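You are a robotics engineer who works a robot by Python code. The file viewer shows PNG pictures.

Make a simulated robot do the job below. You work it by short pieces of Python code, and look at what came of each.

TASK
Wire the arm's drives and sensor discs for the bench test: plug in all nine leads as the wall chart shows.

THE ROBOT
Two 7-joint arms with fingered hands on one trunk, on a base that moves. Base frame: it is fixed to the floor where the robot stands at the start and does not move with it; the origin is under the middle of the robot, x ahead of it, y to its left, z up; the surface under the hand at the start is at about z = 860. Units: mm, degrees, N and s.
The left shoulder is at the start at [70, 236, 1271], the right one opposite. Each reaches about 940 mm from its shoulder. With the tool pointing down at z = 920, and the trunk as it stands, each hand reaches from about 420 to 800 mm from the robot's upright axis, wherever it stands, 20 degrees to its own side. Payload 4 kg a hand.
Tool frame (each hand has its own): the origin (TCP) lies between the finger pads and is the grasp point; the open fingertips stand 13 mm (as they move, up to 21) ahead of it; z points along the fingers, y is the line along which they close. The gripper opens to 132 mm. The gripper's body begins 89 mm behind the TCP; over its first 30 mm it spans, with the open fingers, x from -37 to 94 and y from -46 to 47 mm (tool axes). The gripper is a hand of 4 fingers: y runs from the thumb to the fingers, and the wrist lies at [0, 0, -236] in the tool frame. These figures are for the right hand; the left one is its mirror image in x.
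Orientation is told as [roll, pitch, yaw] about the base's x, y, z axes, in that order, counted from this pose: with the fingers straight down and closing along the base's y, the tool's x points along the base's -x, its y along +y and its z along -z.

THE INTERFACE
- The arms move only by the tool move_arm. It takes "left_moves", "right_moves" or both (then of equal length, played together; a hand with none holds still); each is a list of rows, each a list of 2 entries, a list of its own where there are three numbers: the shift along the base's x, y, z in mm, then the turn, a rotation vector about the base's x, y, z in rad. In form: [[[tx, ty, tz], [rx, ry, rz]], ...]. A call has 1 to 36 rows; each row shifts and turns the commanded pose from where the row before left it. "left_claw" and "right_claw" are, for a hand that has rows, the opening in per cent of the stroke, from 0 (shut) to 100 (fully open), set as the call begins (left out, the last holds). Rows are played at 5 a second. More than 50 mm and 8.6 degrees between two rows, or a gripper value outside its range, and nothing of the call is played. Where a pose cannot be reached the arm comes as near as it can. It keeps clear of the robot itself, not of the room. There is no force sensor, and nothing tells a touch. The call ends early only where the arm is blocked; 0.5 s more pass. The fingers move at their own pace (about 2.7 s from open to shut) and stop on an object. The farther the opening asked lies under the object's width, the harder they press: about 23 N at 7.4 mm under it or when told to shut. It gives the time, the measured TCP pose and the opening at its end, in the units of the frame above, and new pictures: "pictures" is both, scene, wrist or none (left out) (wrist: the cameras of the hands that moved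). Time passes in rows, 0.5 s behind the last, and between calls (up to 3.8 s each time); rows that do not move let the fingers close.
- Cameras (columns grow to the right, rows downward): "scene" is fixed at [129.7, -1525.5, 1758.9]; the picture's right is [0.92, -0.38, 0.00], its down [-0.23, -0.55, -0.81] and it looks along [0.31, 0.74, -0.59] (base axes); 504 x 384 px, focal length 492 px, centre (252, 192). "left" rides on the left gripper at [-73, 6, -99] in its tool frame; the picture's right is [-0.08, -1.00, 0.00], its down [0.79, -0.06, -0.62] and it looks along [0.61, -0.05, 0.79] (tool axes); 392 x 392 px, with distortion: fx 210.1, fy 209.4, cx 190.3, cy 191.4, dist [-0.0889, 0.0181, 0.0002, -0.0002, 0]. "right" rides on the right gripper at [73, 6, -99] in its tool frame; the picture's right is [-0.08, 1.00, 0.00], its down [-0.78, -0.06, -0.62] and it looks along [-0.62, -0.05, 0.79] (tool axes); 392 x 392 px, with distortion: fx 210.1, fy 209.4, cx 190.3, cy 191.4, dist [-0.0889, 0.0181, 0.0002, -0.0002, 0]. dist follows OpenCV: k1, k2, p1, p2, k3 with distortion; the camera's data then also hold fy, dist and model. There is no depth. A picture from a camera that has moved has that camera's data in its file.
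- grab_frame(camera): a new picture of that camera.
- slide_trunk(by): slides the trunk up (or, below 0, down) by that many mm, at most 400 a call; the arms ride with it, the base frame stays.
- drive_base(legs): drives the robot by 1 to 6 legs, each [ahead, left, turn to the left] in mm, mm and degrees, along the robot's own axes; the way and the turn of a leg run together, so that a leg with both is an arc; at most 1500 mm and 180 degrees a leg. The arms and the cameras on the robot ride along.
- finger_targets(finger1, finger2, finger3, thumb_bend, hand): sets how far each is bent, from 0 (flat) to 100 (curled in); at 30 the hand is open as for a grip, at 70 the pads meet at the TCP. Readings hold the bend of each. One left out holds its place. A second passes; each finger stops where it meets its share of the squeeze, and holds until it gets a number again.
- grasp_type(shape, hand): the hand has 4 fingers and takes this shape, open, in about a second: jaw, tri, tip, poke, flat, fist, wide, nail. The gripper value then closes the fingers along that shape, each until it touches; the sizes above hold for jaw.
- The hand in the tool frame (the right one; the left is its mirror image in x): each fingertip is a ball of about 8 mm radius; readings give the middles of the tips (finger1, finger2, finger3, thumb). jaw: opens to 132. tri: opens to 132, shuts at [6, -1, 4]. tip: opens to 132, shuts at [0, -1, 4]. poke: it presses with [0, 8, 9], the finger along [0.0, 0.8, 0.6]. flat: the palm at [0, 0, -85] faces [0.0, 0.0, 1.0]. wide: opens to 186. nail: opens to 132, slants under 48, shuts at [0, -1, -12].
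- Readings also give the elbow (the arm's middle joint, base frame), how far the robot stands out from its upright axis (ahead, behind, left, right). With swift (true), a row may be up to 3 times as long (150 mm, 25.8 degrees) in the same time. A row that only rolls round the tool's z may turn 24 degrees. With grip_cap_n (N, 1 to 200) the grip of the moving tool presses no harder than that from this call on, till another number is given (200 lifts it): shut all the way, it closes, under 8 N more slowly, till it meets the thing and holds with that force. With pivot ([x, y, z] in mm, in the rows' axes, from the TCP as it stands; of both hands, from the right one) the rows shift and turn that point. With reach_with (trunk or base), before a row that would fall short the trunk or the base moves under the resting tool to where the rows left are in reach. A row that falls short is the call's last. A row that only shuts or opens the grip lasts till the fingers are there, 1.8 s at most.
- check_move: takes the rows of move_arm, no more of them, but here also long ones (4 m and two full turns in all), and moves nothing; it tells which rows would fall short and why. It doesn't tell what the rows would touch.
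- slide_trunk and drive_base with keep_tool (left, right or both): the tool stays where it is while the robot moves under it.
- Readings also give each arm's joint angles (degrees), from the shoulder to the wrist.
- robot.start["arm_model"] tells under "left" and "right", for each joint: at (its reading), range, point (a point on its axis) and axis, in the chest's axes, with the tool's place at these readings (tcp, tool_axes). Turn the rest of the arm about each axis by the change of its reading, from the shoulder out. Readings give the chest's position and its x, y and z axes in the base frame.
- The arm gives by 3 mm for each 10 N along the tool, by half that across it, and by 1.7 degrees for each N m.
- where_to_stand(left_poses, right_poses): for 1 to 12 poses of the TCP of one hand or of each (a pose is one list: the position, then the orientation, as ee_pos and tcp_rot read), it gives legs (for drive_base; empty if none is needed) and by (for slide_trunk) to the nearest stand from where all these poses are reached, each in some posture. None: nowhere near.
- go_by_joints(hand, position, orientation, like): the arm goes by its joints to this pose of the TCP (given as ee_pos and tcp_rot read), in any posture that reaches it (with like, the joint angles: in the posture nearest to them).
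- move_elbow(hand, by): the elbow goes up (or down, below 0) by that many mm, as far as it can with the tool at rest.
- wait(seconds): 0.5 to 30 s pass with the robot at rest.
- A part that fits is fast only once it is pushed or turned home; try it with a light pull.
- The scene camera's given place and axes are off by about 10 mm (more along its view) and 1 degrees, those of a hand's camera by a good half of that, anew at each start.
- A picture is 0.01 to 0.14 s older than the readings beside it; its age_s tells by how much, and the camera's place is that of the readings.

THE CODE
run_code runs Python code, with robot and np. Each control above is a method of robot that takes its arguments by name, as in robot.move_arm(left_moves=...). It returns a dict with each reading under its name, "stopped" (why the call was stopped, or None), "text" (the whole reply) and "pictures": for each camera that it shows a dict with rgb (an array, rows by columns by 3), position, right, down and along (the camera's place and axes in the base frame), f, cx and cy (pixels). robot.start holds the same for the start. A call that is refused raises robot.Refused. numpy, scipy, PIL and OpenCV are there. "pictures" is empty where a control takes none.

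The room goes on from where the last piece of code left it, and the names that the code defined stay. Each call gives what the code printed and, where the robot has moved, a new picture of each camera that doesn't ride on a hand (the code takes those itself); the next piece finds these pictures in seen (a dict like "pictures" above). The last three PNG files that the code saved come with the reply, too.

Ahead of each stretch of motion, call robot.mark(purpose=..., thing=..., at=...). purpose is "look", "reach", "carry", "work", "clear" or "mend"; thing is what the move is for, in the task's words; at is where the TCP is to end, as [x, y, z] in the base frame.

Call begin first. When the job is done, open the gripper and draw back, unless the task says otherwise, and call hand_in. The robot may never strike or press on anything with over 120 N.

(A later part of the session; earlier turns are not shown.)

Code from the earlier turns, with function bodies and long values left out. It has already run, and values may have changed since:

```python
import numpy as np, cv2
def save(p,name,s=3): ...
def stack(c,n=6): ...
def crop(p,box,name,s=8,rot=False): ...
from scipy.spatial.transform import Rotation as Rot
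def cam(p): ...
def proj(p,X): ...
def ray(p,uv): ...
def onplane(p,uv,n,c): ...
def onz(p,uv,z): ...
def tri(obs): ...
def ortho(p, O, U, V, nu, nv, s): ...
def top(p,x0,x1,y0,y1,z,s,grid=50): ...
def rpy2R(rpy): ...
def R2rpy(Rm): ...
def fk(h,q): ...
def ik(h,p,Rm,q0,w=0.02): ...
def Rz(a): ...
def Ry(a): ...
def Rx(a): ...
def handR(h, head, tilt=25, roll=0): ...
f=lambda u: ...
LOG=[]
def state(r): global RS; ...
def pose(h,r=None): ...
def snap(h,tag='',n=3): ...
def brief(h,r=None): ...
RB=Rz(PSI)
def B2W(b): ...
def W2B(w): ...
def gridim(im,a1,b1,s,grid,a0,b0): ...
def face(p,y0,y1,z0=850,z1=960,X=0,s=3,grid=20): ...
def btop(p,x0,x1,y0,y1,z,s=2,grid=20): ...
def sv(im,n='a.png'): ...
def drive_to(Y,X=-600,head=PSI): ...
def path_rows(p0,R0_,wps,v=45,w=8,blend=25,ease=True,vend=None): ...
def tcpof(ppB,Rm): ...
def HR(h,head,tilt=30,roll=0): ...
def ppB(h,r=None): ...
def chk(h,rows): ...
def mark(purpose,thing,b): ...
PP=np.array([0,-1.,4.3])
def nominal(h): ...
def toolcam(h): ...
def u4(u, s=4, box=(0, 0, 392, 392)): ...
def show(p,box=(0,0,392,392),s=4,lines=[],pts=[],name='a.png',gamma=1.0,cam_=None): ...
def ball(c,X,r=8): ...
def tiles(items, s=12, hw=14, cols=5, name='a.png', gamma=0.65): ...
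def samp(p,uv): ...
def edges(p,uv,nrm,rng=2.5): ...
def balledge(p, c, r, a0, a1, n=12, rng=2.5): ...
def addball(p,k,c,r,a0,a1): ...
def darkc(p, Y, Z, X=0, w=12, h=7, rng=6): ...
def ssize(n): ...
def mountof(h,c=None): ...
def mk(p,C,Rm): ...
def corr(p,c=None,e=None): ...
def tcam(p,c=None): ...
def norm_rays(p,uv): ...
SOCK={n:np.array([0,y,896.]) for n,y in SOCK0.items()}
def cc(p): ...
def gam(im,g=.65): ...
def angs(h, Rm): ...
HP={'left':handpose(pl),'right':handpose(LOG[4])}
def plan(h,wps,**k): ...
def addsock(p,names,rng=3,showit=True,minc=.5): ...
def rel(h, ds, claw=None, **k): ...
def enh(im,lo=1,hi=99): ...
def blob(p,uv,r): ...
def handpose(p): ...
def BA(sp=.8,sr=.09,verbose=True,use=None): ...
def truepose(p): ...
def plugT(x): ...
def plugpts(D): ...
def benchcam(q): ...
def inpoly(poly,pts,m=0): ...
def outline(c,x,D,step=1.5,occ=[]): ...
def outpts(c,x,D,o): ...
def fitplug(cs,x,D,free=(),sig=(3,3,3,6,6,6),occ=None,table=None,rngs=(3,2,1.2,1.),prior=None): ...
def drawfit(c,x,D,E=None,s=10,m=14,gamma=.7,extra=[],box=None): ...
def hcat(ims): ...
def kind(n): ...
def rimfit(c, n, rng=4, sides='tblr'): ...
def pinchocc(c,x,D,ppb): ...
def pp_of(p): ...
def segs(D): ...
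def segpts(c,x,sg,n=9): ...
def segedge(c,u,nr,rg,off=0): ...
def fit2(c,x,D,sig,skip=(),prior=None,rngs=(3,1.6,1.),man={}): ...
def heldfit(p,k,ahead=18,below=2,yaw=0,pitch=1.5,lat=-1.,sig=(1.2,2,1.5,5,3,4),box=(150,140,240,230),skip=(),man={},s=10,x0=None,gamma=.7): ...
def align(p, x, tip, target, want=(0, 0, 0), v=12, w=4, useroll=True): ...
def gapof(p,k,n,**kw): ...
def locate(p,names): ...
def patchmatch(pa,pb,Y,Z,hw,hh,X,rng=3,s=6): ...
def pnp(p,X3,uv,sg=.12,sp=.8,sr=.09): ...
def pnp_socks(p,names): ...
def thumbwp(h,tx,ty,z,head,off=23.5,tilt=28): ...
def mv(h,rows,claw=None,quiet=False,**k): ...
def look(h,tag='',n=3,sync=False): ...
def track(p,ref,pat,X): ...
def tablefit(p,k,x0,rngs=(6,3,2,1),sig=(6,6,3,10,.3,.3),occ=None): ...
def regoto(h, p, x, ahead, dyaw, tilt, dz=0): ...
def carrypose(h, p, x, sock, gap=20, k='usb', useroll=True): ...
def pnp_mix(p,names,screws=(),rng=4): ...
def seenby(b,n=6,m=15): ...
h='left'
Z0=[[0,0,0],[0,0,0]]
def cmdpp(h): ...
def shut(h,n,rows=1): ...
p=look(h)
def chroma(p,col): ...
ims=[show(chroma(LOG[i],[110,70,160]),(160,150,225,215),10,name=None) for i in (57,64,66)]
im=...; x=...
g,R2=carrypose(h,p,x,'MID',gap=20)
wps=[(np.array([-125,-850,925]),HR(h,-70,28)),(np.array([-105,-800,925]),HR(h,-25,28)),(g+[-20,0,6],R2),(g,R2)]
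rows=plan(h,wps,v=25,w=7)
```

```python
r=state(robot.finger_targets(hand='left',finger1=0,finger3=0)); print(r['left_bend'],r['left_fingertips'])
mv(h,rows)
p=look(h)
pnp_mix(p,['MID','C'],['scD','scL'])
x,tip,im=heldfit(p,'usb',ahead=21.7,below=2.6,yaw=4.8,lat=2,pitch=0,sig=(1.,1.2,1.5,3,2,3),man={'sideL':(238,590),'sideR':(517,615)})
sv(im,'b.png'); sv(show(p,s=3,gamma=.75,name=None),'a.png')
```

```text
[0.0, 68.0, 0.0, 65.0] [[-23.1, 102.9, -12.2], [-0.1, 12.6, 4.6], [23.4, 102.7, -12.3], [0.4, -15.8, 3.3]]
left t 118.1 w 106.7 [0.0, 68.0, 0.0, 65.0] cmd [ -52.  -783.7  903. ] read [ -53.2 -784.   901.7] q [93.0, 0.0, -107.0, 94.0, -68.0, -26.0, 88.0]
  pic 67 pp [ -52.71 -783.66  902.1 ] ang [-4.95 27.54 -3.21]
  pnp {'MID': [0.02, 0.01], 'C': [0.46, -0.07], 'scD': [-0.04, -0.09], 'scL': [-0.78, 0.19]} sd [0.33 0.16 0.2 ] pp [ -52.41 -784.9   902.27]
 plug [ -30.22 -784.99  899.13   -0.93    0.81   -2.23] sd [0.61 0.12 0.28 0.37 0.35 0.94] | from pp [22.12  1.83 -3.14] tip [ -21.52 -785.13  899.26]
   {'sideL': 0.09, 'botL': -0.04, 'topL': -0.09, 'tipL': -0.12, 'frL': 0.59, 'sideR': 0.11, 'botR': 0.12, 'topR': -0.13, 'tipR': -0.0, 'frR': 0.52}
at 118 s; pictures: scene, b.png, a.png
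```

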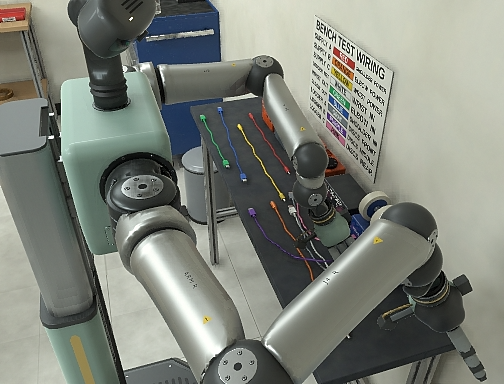

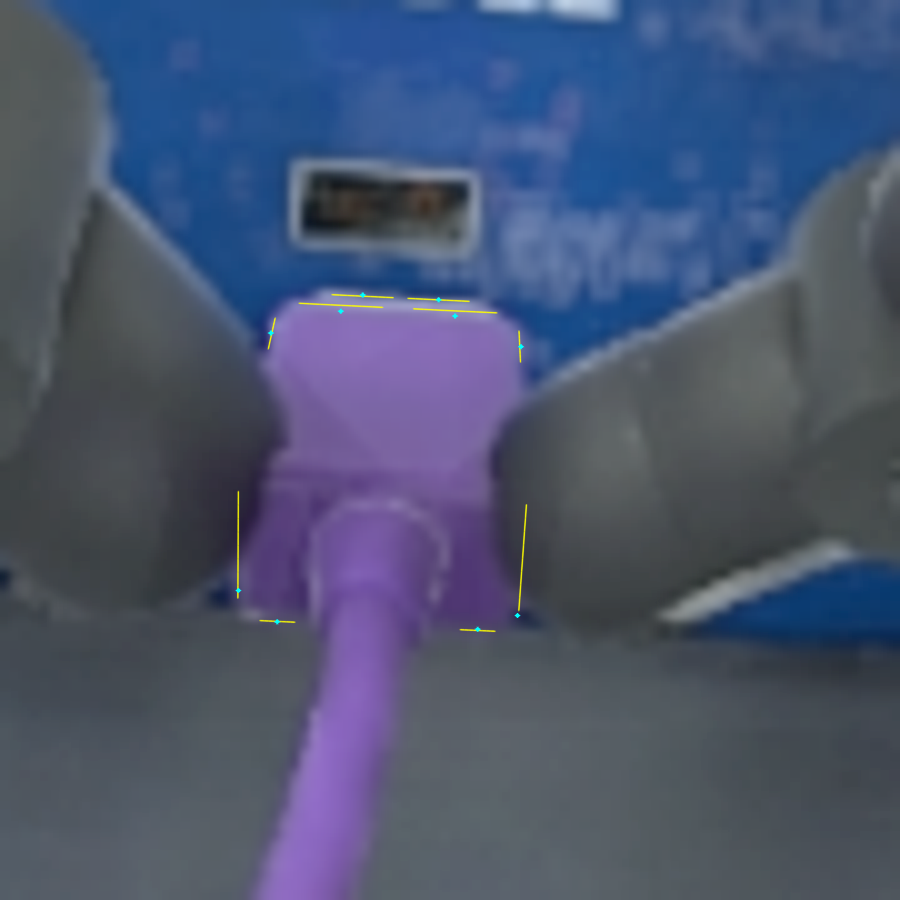

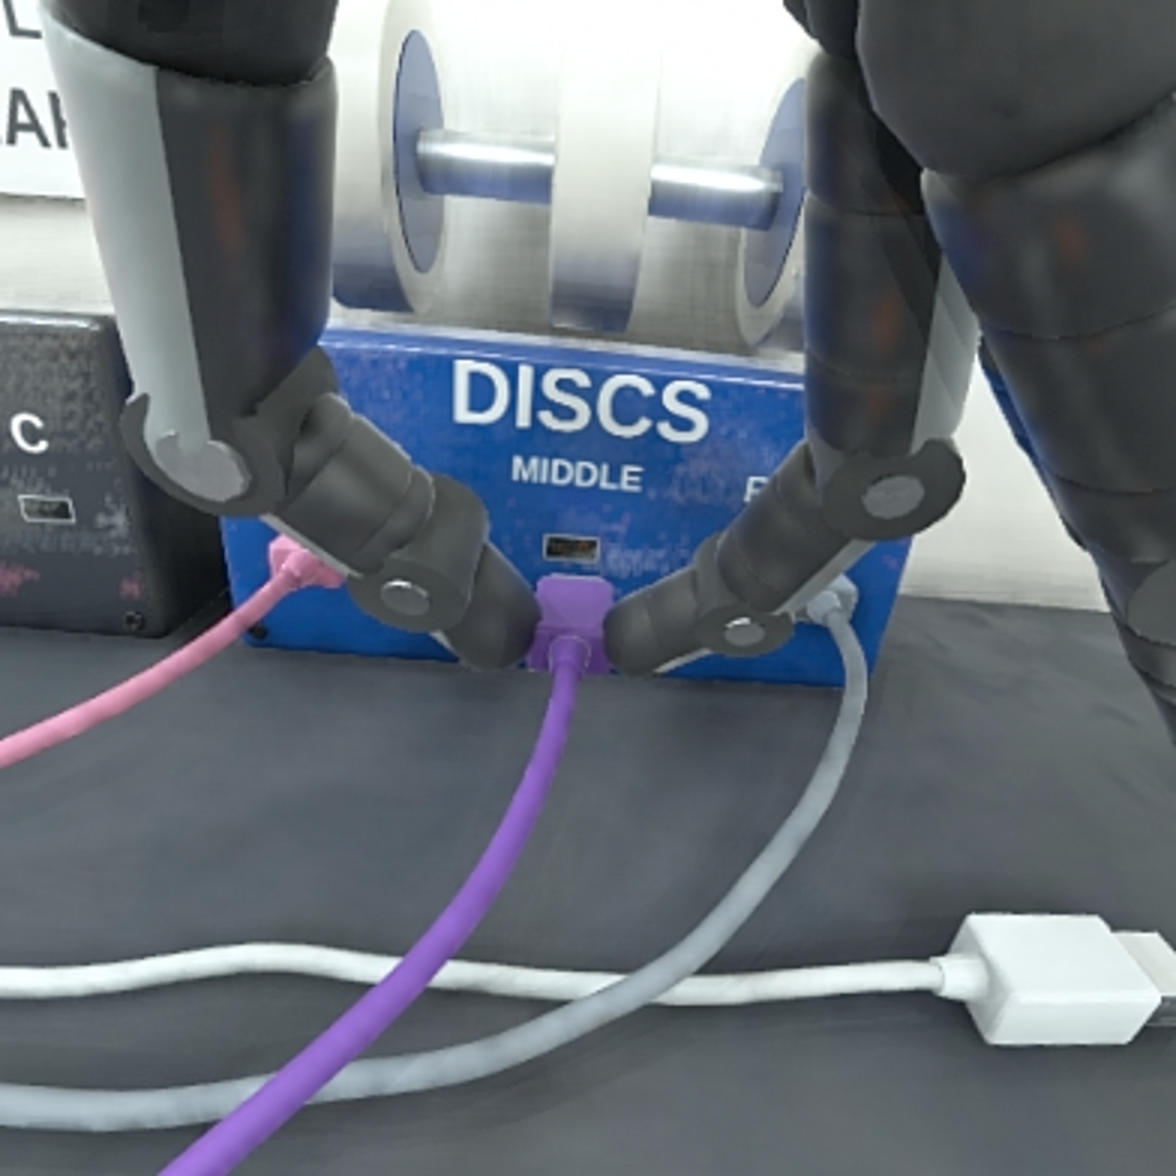

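```python
def startin(h,p,x,tip,sock,want=(0,0,0),depth=5):
    rows=align(p,x,tip,SOCK[sock]-[4,0,0],want=want,v=8)
    n=int(np.ceil((4+depth)/2.3)); rows+=[[(RB@[(4+depth)/n,0,0]).tolist(),[0,0,0]]]*n
    return mv(h,rows)
def fview(p,sock,s=10): 
    X,Y,Z=SOCK[sock]; return face(cc(p),round((Y-35)/5)*5,round((Y+35)/5)*5,865,935,X=X,s=s,grid=5)
mark('work','purple lead plug into DISCS MIDDLE',SOCK['MID']+[-22,0,3])
ref=p; c0=cmdpp(h)
startin(h,p,x,tip,'MID',want=(0,0,-1))
pat=[(-762,938,10,8),(-805,938,10,8),(-783,938,10,8),(-783.5,920,16,5)]
p=look(h); track(p,ref,pat,-1.4)
print('moved',(pp_of(p)-pp_of(ref)).round(2),'cmd',(cmdpp(h)-c0).round(2))
x,tip,im=heldfit(p,'usb',ahead=21.7,below=2.6,yaw=4.8,lat=2,pitch=0,sig=(1.,1.2,1.5,3,2,3),skip=('tip',),man={'sideL':(238,590),'sideR':(517,615)})
sv(hcat([im,fview(p,'MID')]),'b.png')
```

```text
tip shift [16.09  1.6   0.94] turn [1.23 0.8  0.94]
left t 119.9 w 106.7 [0.0, 68.0, 0.0, 65.0] cmd [ -26.8 -782.7  904.4] read [ -30.2 -782.6  904.5] q [93.0, -1.0, -107.0, 88.0, -68.0, -23.0, 84.0]
  pic 68 pp [ -29.7  -782.82  904.67] ang [-4.37 26.38 -2.44]
  tracked 4 rms 0.01 pp [ -29.38 -783.99  904.09]
moved [23.02  0.91  1.82] cmd [25.13  1.02  1.36]
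 plug [  -7.52 -783.71  900.54   -0.07    0.81   -0.66] sd [0.61 0.12 0.3  0.37 0.65 0.86] | from pp [21.78  1.95 -3.56] tip [   1.18 -783.72  900.66]
   {'sideL': 0.11, 'botL': 0.0, 'topL': -0.08, 'frL': 0.14, 'sideR': 0.12, 'botR': -0.01, 'topR': -0.1, 'frR': -0.06}
at 120 s; pictures: scene, b.png
```

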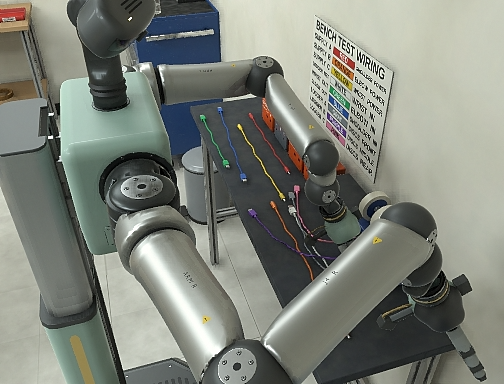

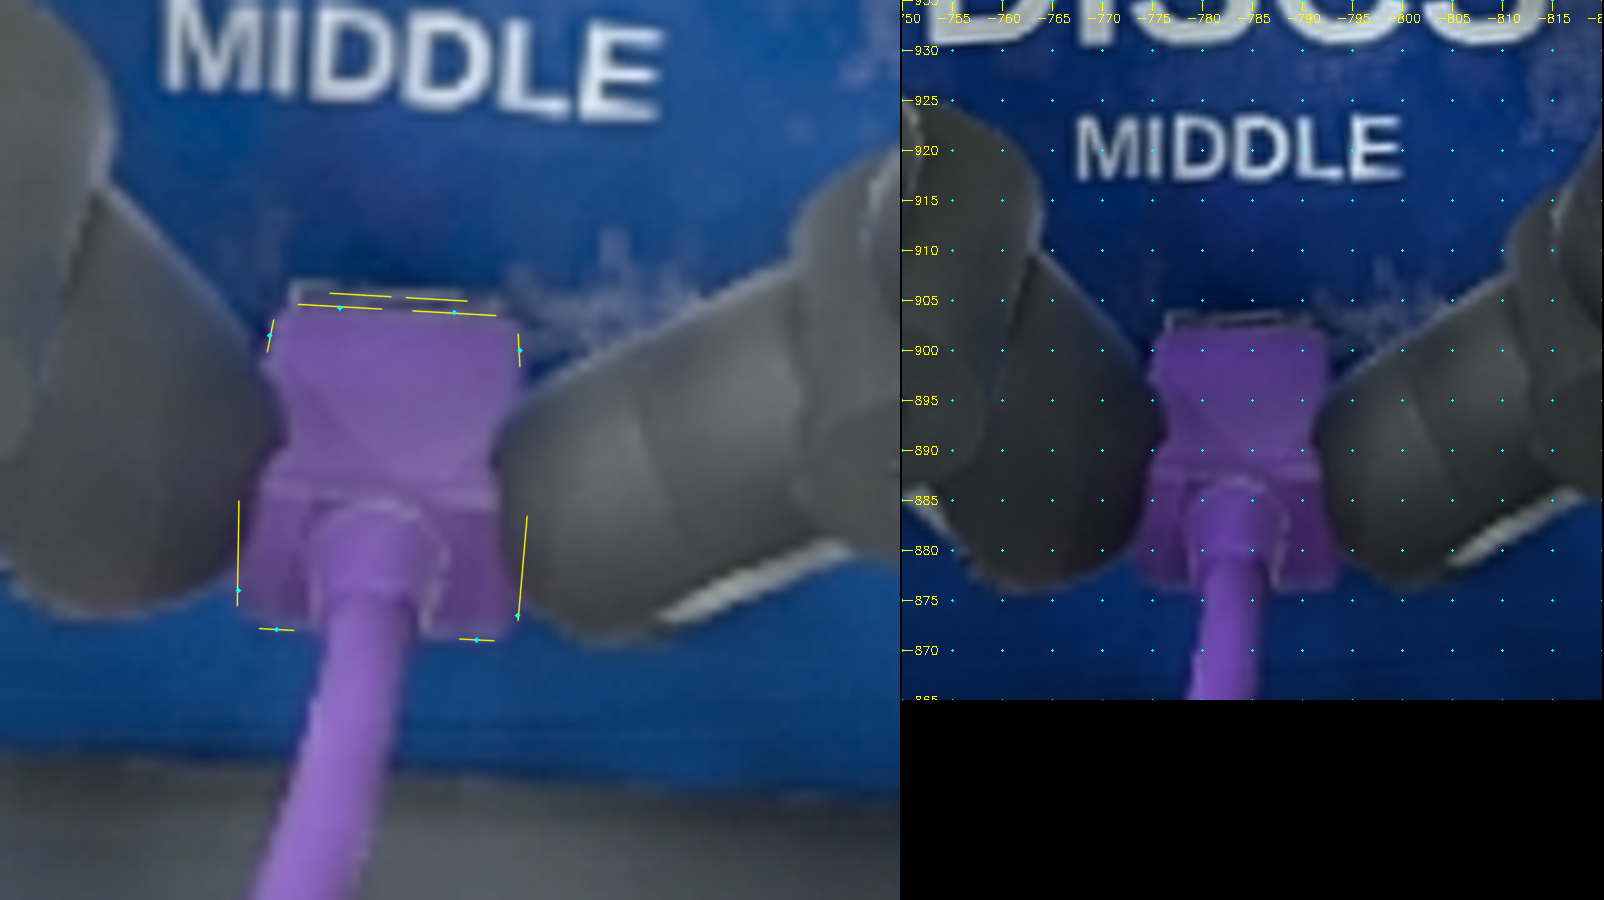

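```python
def presshome(h,d,dy=1.0,dz=0):
    s=1 if h=='left' else -1
    n=int(np.ceil((d-5.2)/2.2)); a=(d-5.2)/n
    return rel(h,[(a,s*dy/n,dz/n)]*n+[(1.5,0,.5),(1.5,0,-1),(1.2,0,.5),(1,0,0),(0,0,0)])
presshome(h,13,dz=-.5)
p=look(h); track(p,ref,pat,-1.4)
print('moved',(pp_of(p)-pp_of(ref)).round(2),'cmd',(cmdpp(h)-c0).round(2))
x,tip,im=heldfit(p,'usb',ahead=20.5,below=3,yaw=4.4,lat=2,pitch=0,sig=(1.,1.2,1.5,3,2,3),skip=('tip','side'))
sv(hcat([im,fview(p,'MID')]),'b.png')
```

```text
left t 121.8 w 106.6 [0.0, 68.0, 0.0, 65.0] cmd [ -13.8 -781.7  903.9] read [ -22.  -783.2  902.8] q [93.0, -1.0, -108.0, 86.0, -66.0, -21.0, 82.0]
  pic 69 pp [ -20.72 -783.2   903.1 ] ang [-4.46 26.13 -2.33]
  tracked 4 rms 0.02 pp [ -21.21 -784.04  903.48]
moved [31.2   0.86  1.21] cmd [38.13  2.02  0.86]
 plug [  -1.4  -783.54  900.52   -0.11    0.49    0.07] sd [0.84 0.26 0.37 2.46 0.73 1.62] | from pp [19.71  2.05 -2.96] tip [   7.3  -783.55  900.6 ]
   {'botL': -0.0, 'topL': -0.09, 'frL': 0.02, 'botR': -0.0, 'topR': -0.1, 'frR': 0.03}
at 122 s; pictures: scene, b.png
```

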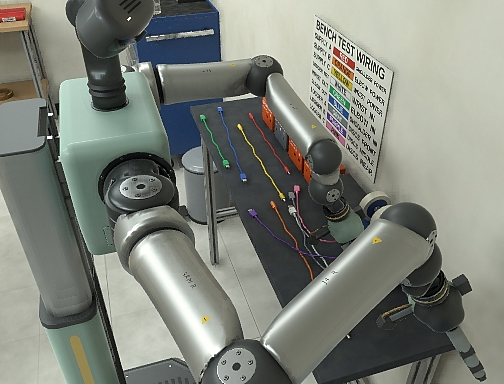

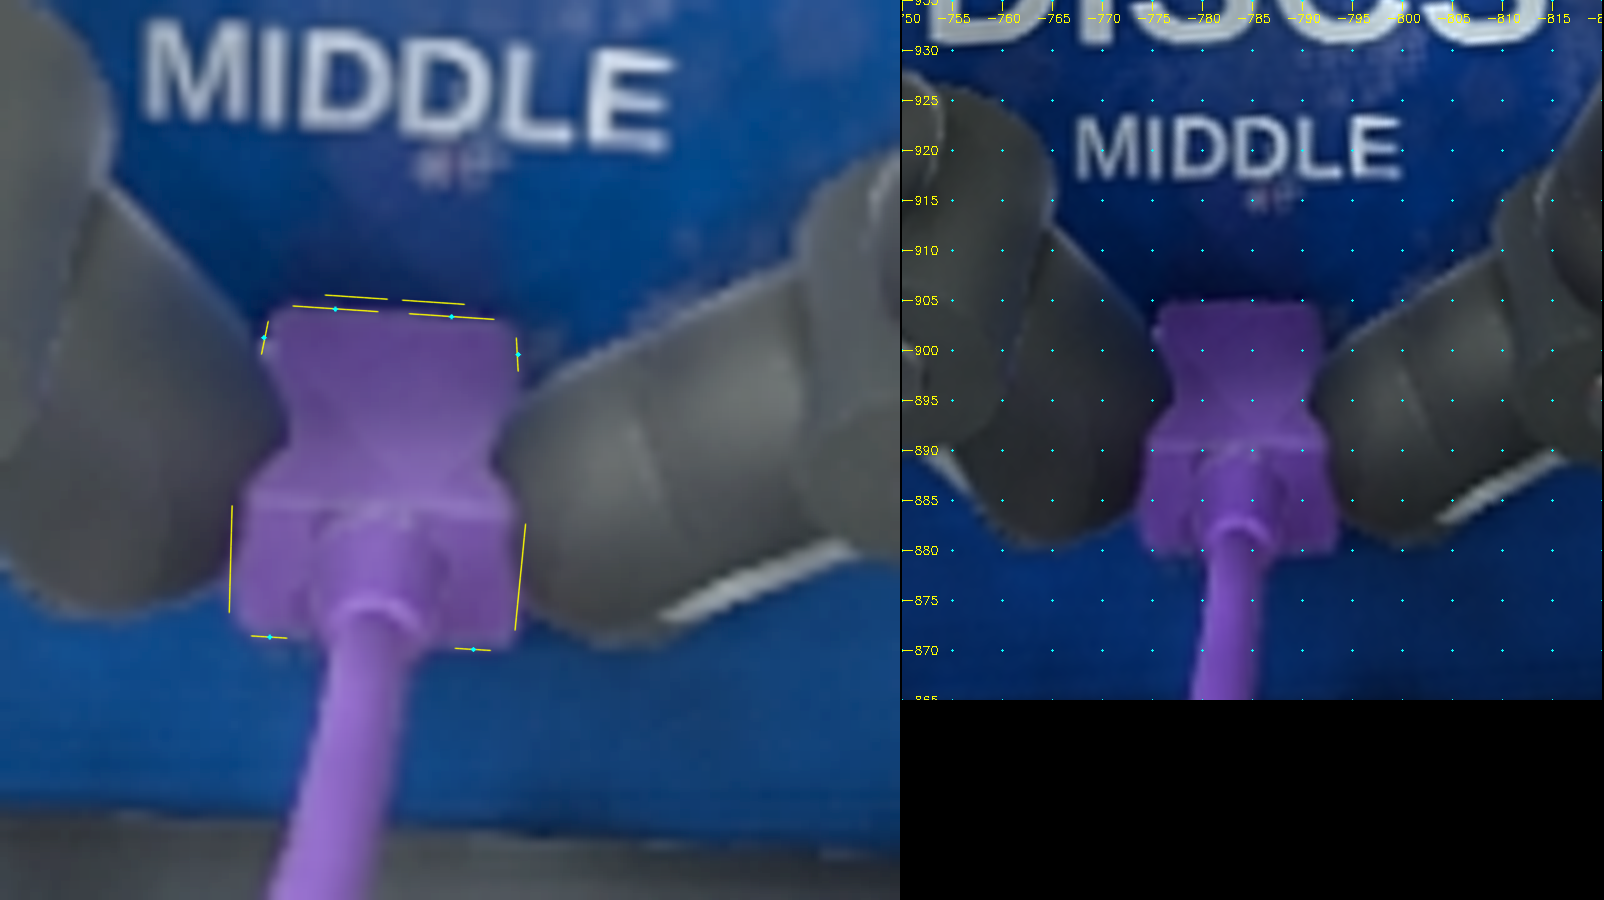

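```python
def pull(h,d=10):
    s=1 if h=='left' else -1
    return rel(h,[(-d*.35,0,0),(-d*.35,-.5*s,0),(-d*.3,-.5*s,0),(0,0,0)])
pull(h,10)
p=look(h); track(p,ref,pat,-1.4)
print('moved',(pp_of(p)-pp_of(ref)).round(2),'cmd',(cmdpp(h)-c0).round(2))
x,tip,im=heldfit(p,'usb',ahead=21,below=3,yaw=4.4,lat=2,pitch=0,sig=(1.,1.2,1.5,3,2,3),skip=('tip','side'))
sv(hcat([im,fview(p,'MID')]),'b.png')
```

```text
left t 122.9 w 106.5 [0.0, 68.0, 0.0, 65.0] cmd [ -23.8 -782.7  903.9] read [ -23.1 -783.2  903.4] q [93.0, -1.0, -108.0, 87.0, -67.0, -22.0, 83.0]
  pic 70 pp [ -22.7  -782.75  903.17] ang [-4.1  26.68 -2.43]
  tracked 4 rms 0.02 pp [ -22.77 -784.07  903.35]
moved [29.64  0.83  1.08] cmd [28.13  1.02  0.86]
 plug [  -1.79 -783.6   900.66    0.36    1.43    0.15] sd [0.75 0.26 0.33 2.48 0.71 1.61] | from pp [20.89  1.97 -2.69] tip [   6.9  -783.54  900.88]
   {'botL': -0.02, 'topL': 0.0, 'frL': -0.09, 'botR': -0.0, 'topR': 0.0, 'frR': 0.0}
at 123 s; pictures: scene, b.png
```

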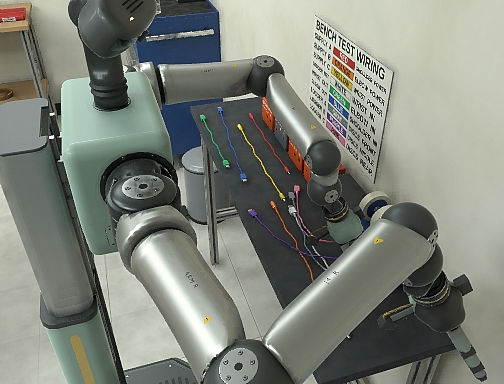

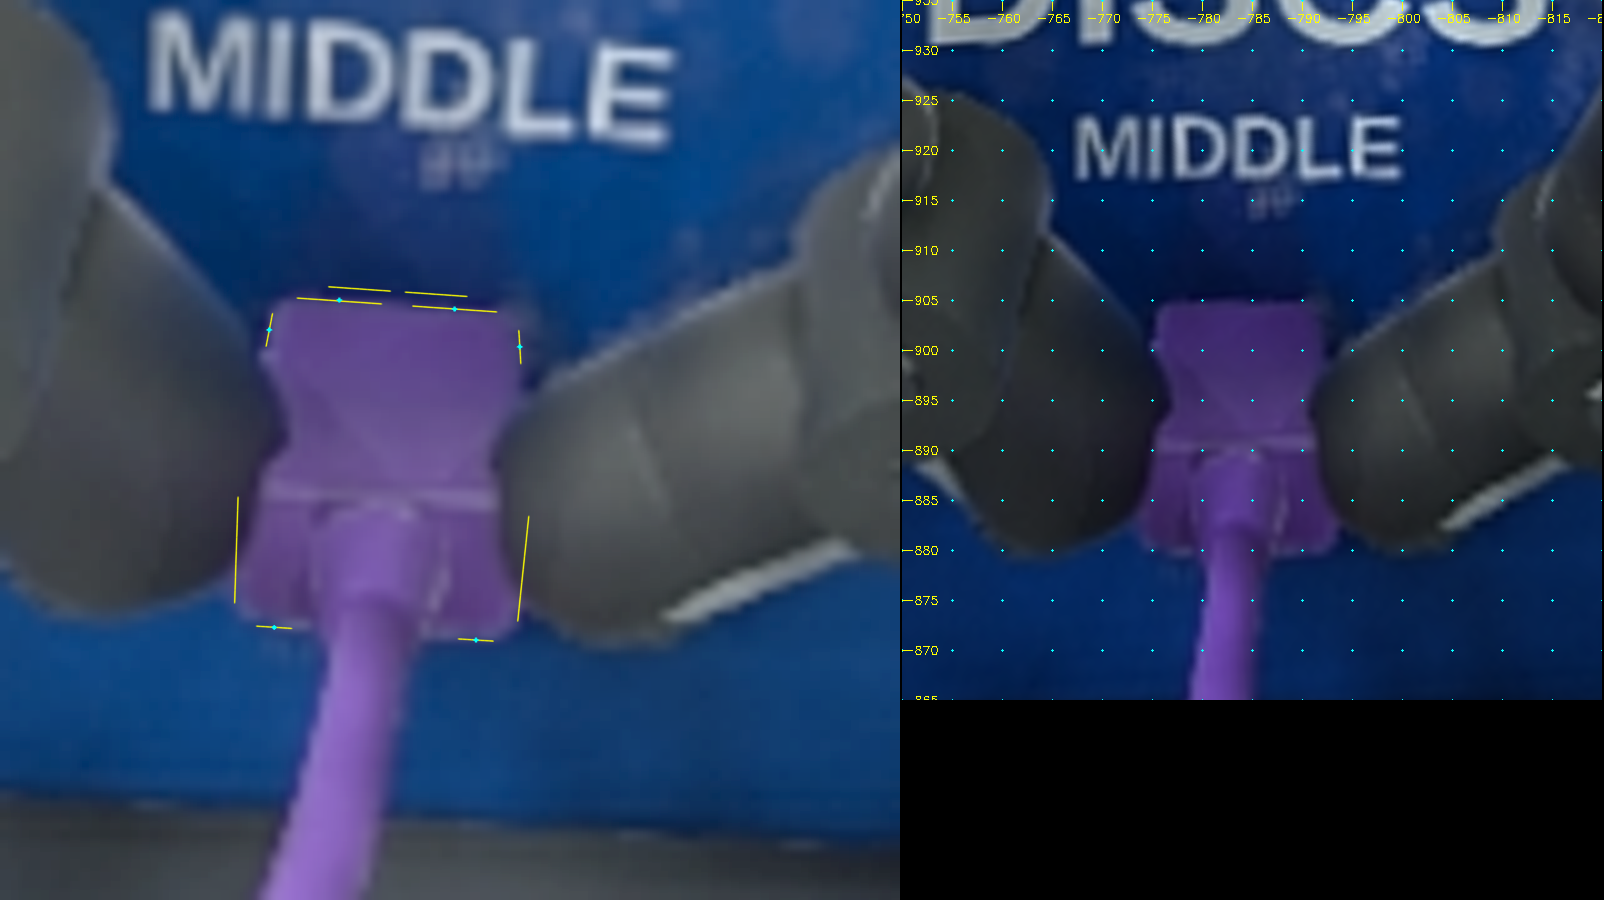

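```python
def release(h,thing,claw=19):
    p0=cmdpp(h); mark('clear',thing,p0+[-14,0,24])
    return mv(h,[Z0]+plan(h,[(p0+[-14,0,24],HP[h][1])],v=14,ease=False),claw)
release(h,'purple lead plug in DISCS MIDDLE')
g=np.array([-195,-385,1005]); mark('clear','left hand out of the way',g)
mv(h,plan(h,[(cmdpp(h)+[-45,30,45],HR(h,-6,28)),(g,HR(h,-15,28))]),15)
p=look(h)
sv(show(p,s=3,gamma=.75,name=None),'a.png')
sv(gam(btop(cc(p),-250,0,-700,-250,866,s=3.5,grid=20)),'b.png')
```

```text
left t 124.7 w 24.3 [2.0, 62.0, 4.0, 62.0] cmd [ -37.8 -782.7  927.9] read [ -39.4 -783.6  927.9] q [95.0, -0.0, -105.0, 91.0, -71.0, -22.0, 87.0]
left t 127.9 w 18.2 [1.0, 64.0, 1.0, 64.0] cmd [-195. -385. 1005.] read [-157.2 -504.6  996. ] q [92.0, 55.0, -89.0, 144.0, -84.0, -24.0, 76.0]
  pic 71 pp [-156.92 -504.2   995.68] ang [-12.42  27.7   -0.02]
at 128 s; pictures: scene, a.png, b.png
```

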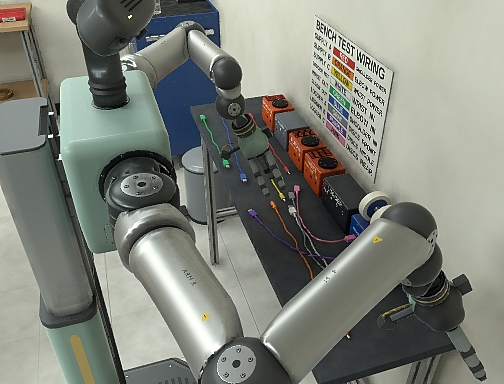

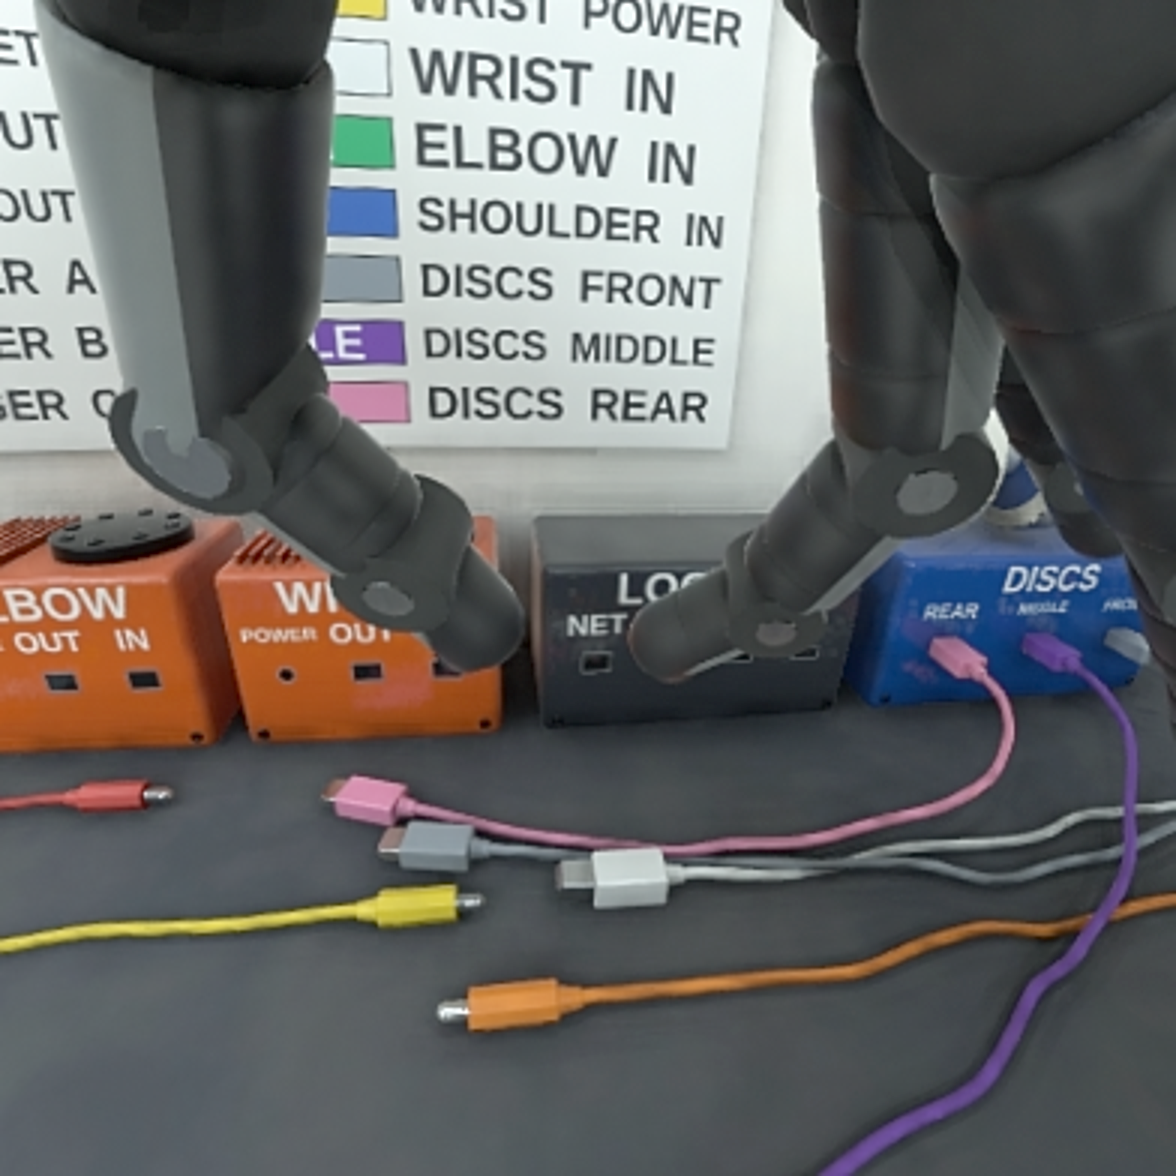

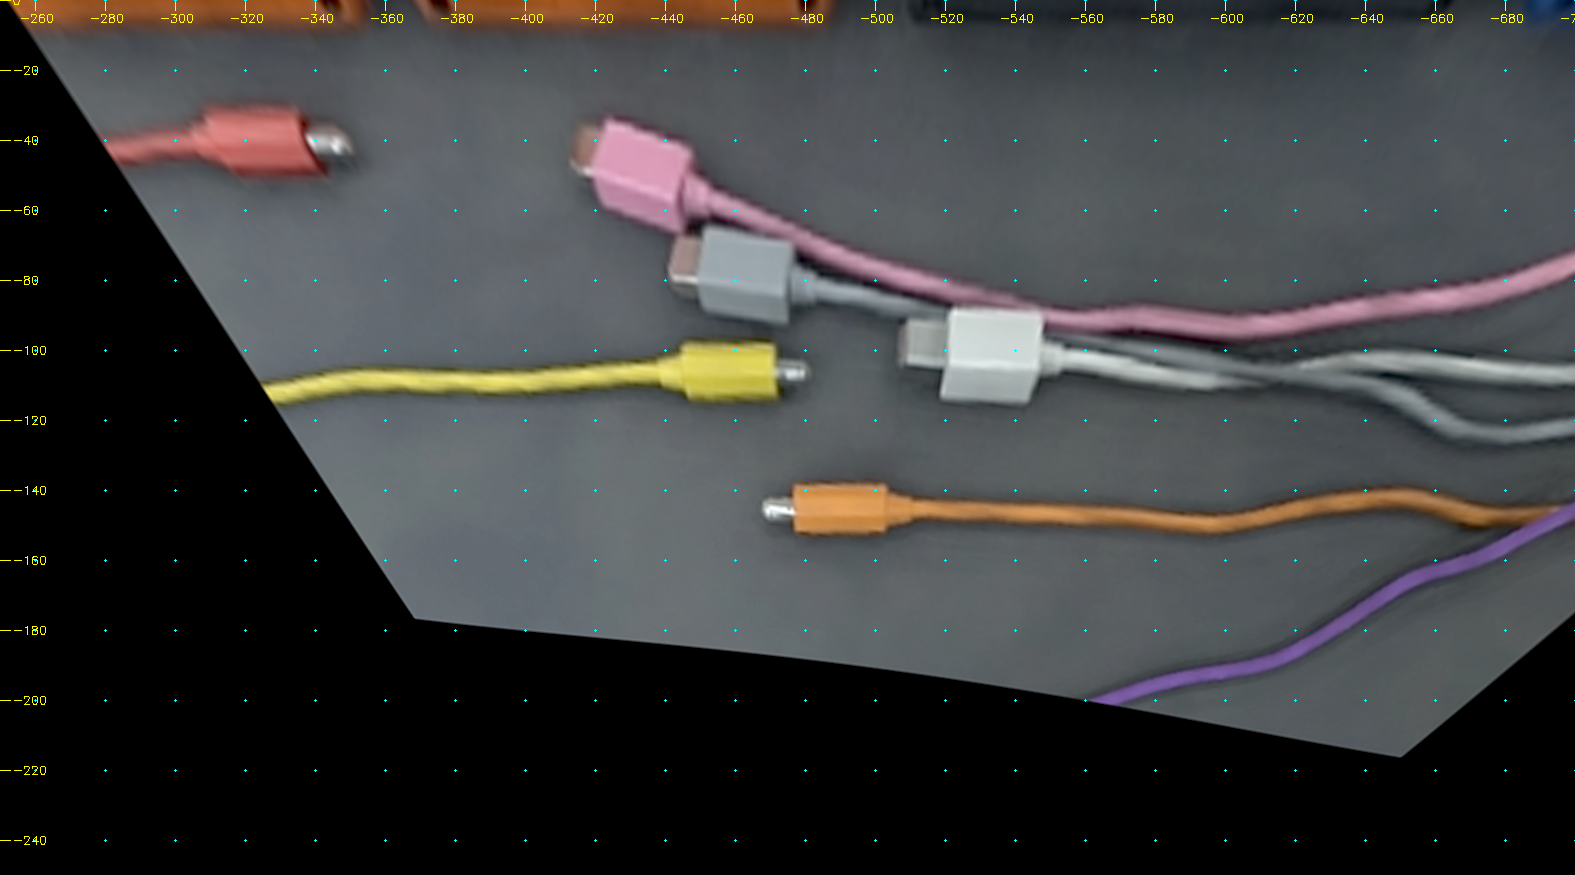

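```python
pS=p
pnp_mix(p,['NET','WR_OUT','EL_IN','EL_OUT','WR_P'],['scL'])
def mv(h,rows,claw=None,quiet=False,**k):
    a={h+'_moves':rows}
    if claw is not None: a[h+'_claw']=claw
    r=state(robot.move_arm(**a,**k))
    if r['stopped']: HP[h]=pose(h); brief(h); raise RuntimeError('stopped: '+str(r['stopped']))
    fin(h,rows,r); return r
def fin(h,rows,r):
    p_,R_=HP[h]
    for d,w in rows: p_=p_+np.array(d); R_=Rot.from_rotvec(w).as_matrix()@R_
    HP[h]=(p_,R_)
    print(h,'t',r['clock'],'w',r[h+'_grip_width'],r[h+'_bend'],'cmd',W2B(p_+R_@PP).round(1),'read',ppB(h).round(1),'q',np.round(r[h+'_joint angles']).tolist())
    if np.linalg.norm(W2B(p_+R_@PP)-ppB(h))>14: HP[h]=pose(h); print(r['text'][:400]); raise RuntimeError('fell short')
def mv2(rl,rr,cl=None,cr=None,**k):
    n=max(len(rl),len(rr)); rl=rl+[Z0]*(n-len(rl)); rr=rr+[Z0]*(n-len(rr)); a={}
    if cl is not None: a['left_claw']=cl
    if cr is not None: a['right_claw']=cr
    r=state(robot.move_arm(left_moves=rl,right_moves=rr,**a,**k))
    if r['stopped']:
        for h_ in ('left','right'): HP[h_]=pose(h_); brief(h_)
        raise RuntimeError('stopped: '+str(r['stopped']))
    fin('left',rl,r); fin('right',rr,r); return r
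print(robot.check_move(left_moves=[Z0])['text']); brief('left')
mark('reach','pink lead, left plug',[-58,-1025,1063])
drive_to(-560)
pl=look('left',sync=True); pr=look('right',sync=True)
sv(hcat([show(pl,s=2,gamma=.75,name=None),show(pr,s=2,gamma=.75,name=None)]),'a.png')
```

```text
pnp {'NET': [-0.15, -0.16], 'WR_OUT': [0.13, -0.0], 'EL_IN': [0.1, -0.04], 'EL_OUT': [-0.09, 0.03], 'WR_P': [0.02, 0.06], 'scL': [-0.01, 0.15]} sd [0.31 0.32 0.3 ] pp [-157.22 -504.12  996.15]
every row is in reach
left fingertips at the last pose, as now bent (base frame): [[542.0, -580.0, 1000.0], [593.0, -508.0, 995.0], [581.0, -592.0, 1020.0], [604.0, -471.0, 996.0]]
left None t 127.9 [596.5, -491.1, 999.8] [0.0, 27.8, 163.1] w 18.2 [1.0, 64.0, 1.0, 64.0] [[-23.1, 102.1, -11.8], [0.4, 17.5, 4.6], [23.4, 102.2, -9.8], [-0.2, -19.8, 3.9]] [92.5, 54.8, -89.2, 144.1, -83.8, -23.9, 75.5]
aim [ 153. -511.    0.] got [154.3, -506.9, -4.9] None 129.8
  pic 72 pp [-150.85 -369.38  995.92] ang [-12.93  27.64   0.02]
  pic 73 pp [  -58.19 -1029.43  1065.43] ang [-4.81 29.79  0.08]
at 130 s; pictures: scene, a.png
```

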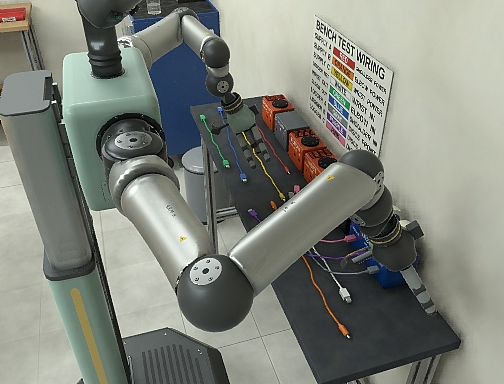

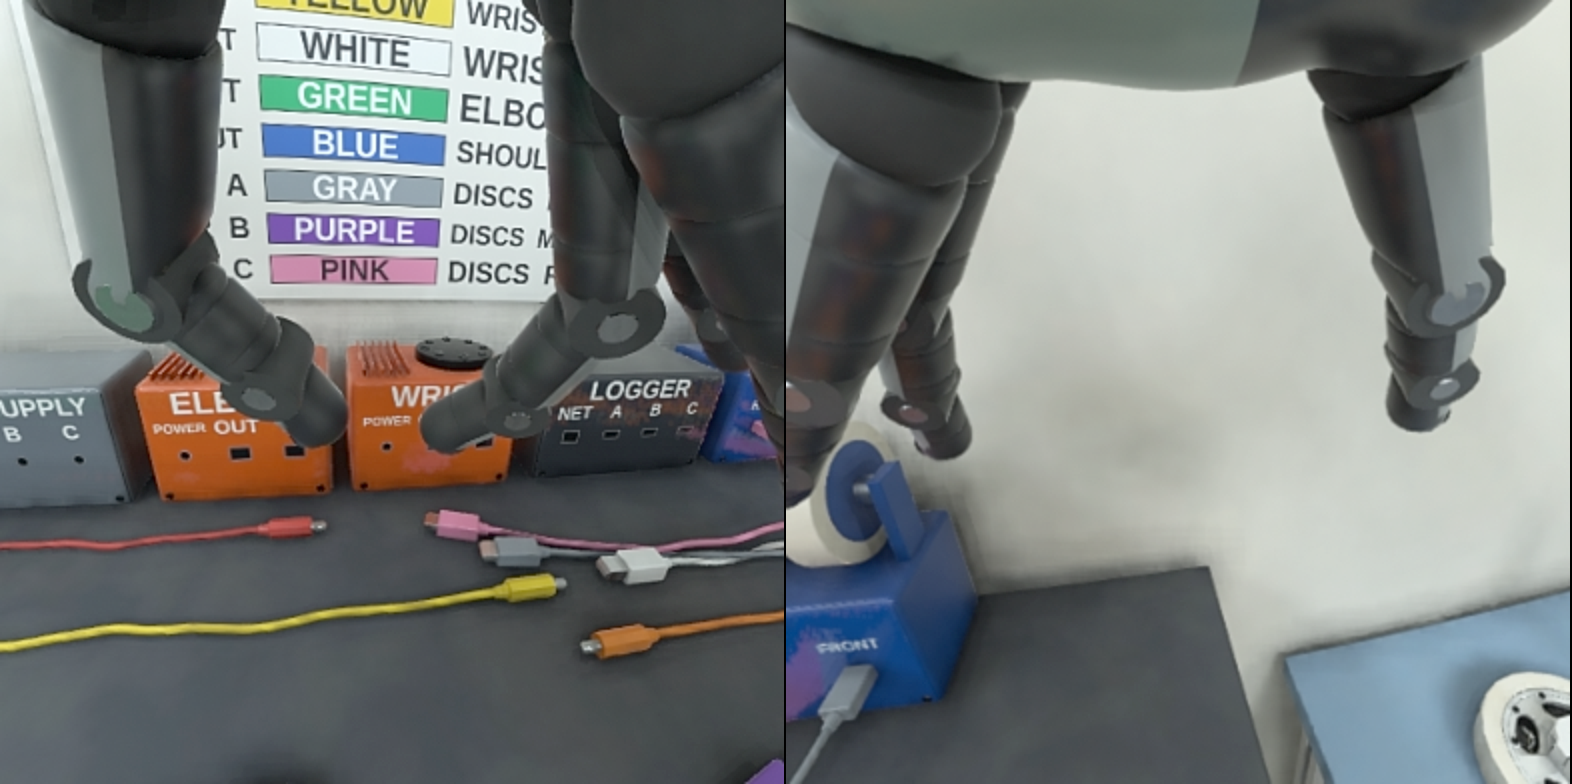

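```python
rl=plan('left',[(np.array([-125,-200,1030]),HR('left',-3,24))])
h='right'
rr=plan(h,[(np.array([-95,-800,1040]),HR(h,15,28)),(np.array([-88,-540,950]),HR(h,50,28)),(np.array([-62,-460,900]),HR(h,55,28))])
chk('left',rl); chk(h,rr); brief('right')
sv(gam(btop(cc(pS),-130,-20,-570,-400,869.9,s=8,grid=10)),'a.png')
```

```text
6 every row is in reach
left fingertips at the last pose, as now bent (base frame): [[614.0, -289.0, 1036.0], [653.0, -210.0, 1030.0], [656.0, -295.0, 1054.0], [657.0, -172.0, 1030.0]]
15 every row is in reach
right fingertips at the last pose, as now bent (base frame): [[599.0, -409.0, 903.0], [639.0, -406.0, 899.0], [625.0, -378.0, 925.0], [755.0, -501.0, 900.0]]
right None t 129.8 [654.3, -1019.7, 1069.9] [0.0, -29.8, -9.4] w 131.7 [0.0, 30.0, 0.0, 30.0] [[23.3, 103.0, -11.9], [0.4, 74.4, 4.1], [-23.7, 102.8, -11.6], [-0.1, -75.8, 4.2]] [87.6, 84.1, -73.4, 113.3, -78.0, -10.8, 31.8]
at 130 s; pictures: scene, a.png
```

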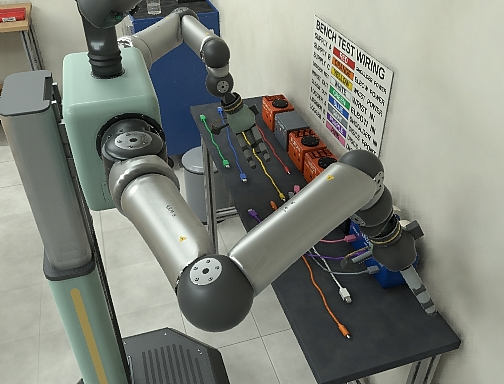

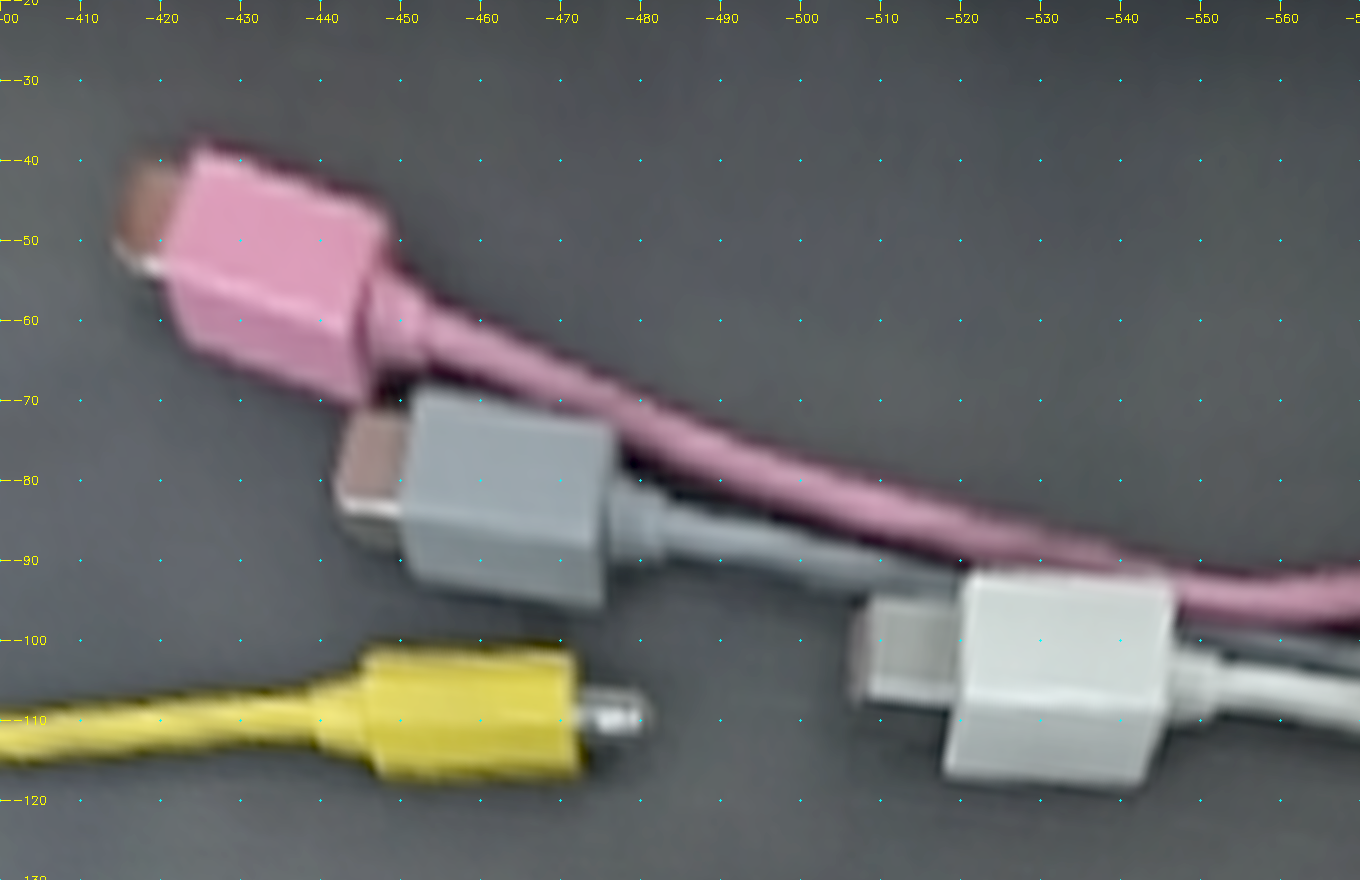

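```python
rr=plan(h,[(np.array([-95,-800,1040]),HR(h,15,28)),(np.array([-88,-540,950]),HR(h,52,28)),(np.array([-62,-458,900]),HR(h,57,28))])
mark('reach','pink lead, left plug',[-62,-458,900])
mv2(rl,rr,cr=17)
p=look(h); pl=look('left')
sv(show(p,s=3,gamma=.75,name=None),'a.png'); sv(show(pl,s=3,gamma=.75,name=None),'c.png')
sv(gam(btop(cc(p),-120,-10,-500,-380,869.9,s=8,grid=10)),'b.png')
```

```text
left t 133.9 w 18.3 [1.0, 64.0, 1.0, 64.0] cmd [-125. -200. 1030.] read [-125.9 -200.1 1030.7] q [109.0, 80.0, -98.0, 133.0, -80.0, -9.0, 50.0]
right t 133.9 w 22.8 [3.0, 63.0, 3.0, 63.0] cmd [ -62. -458.  900.] read [ -61.5 -458.3  901.1] q [83.0, 16.0, -96.0, 98.0, -56.0, -18.0, 18.0]
  pic 74 pp [ -62.19 -458.36  900.08] ang [57.01 27.67 -0.01]
  pic 75 pp [-125.18 -200.36 1030.13] ang [-2.9  23.87 -0.06]
at 134 s; pictures: scene, a.png, c.png, b.png
```

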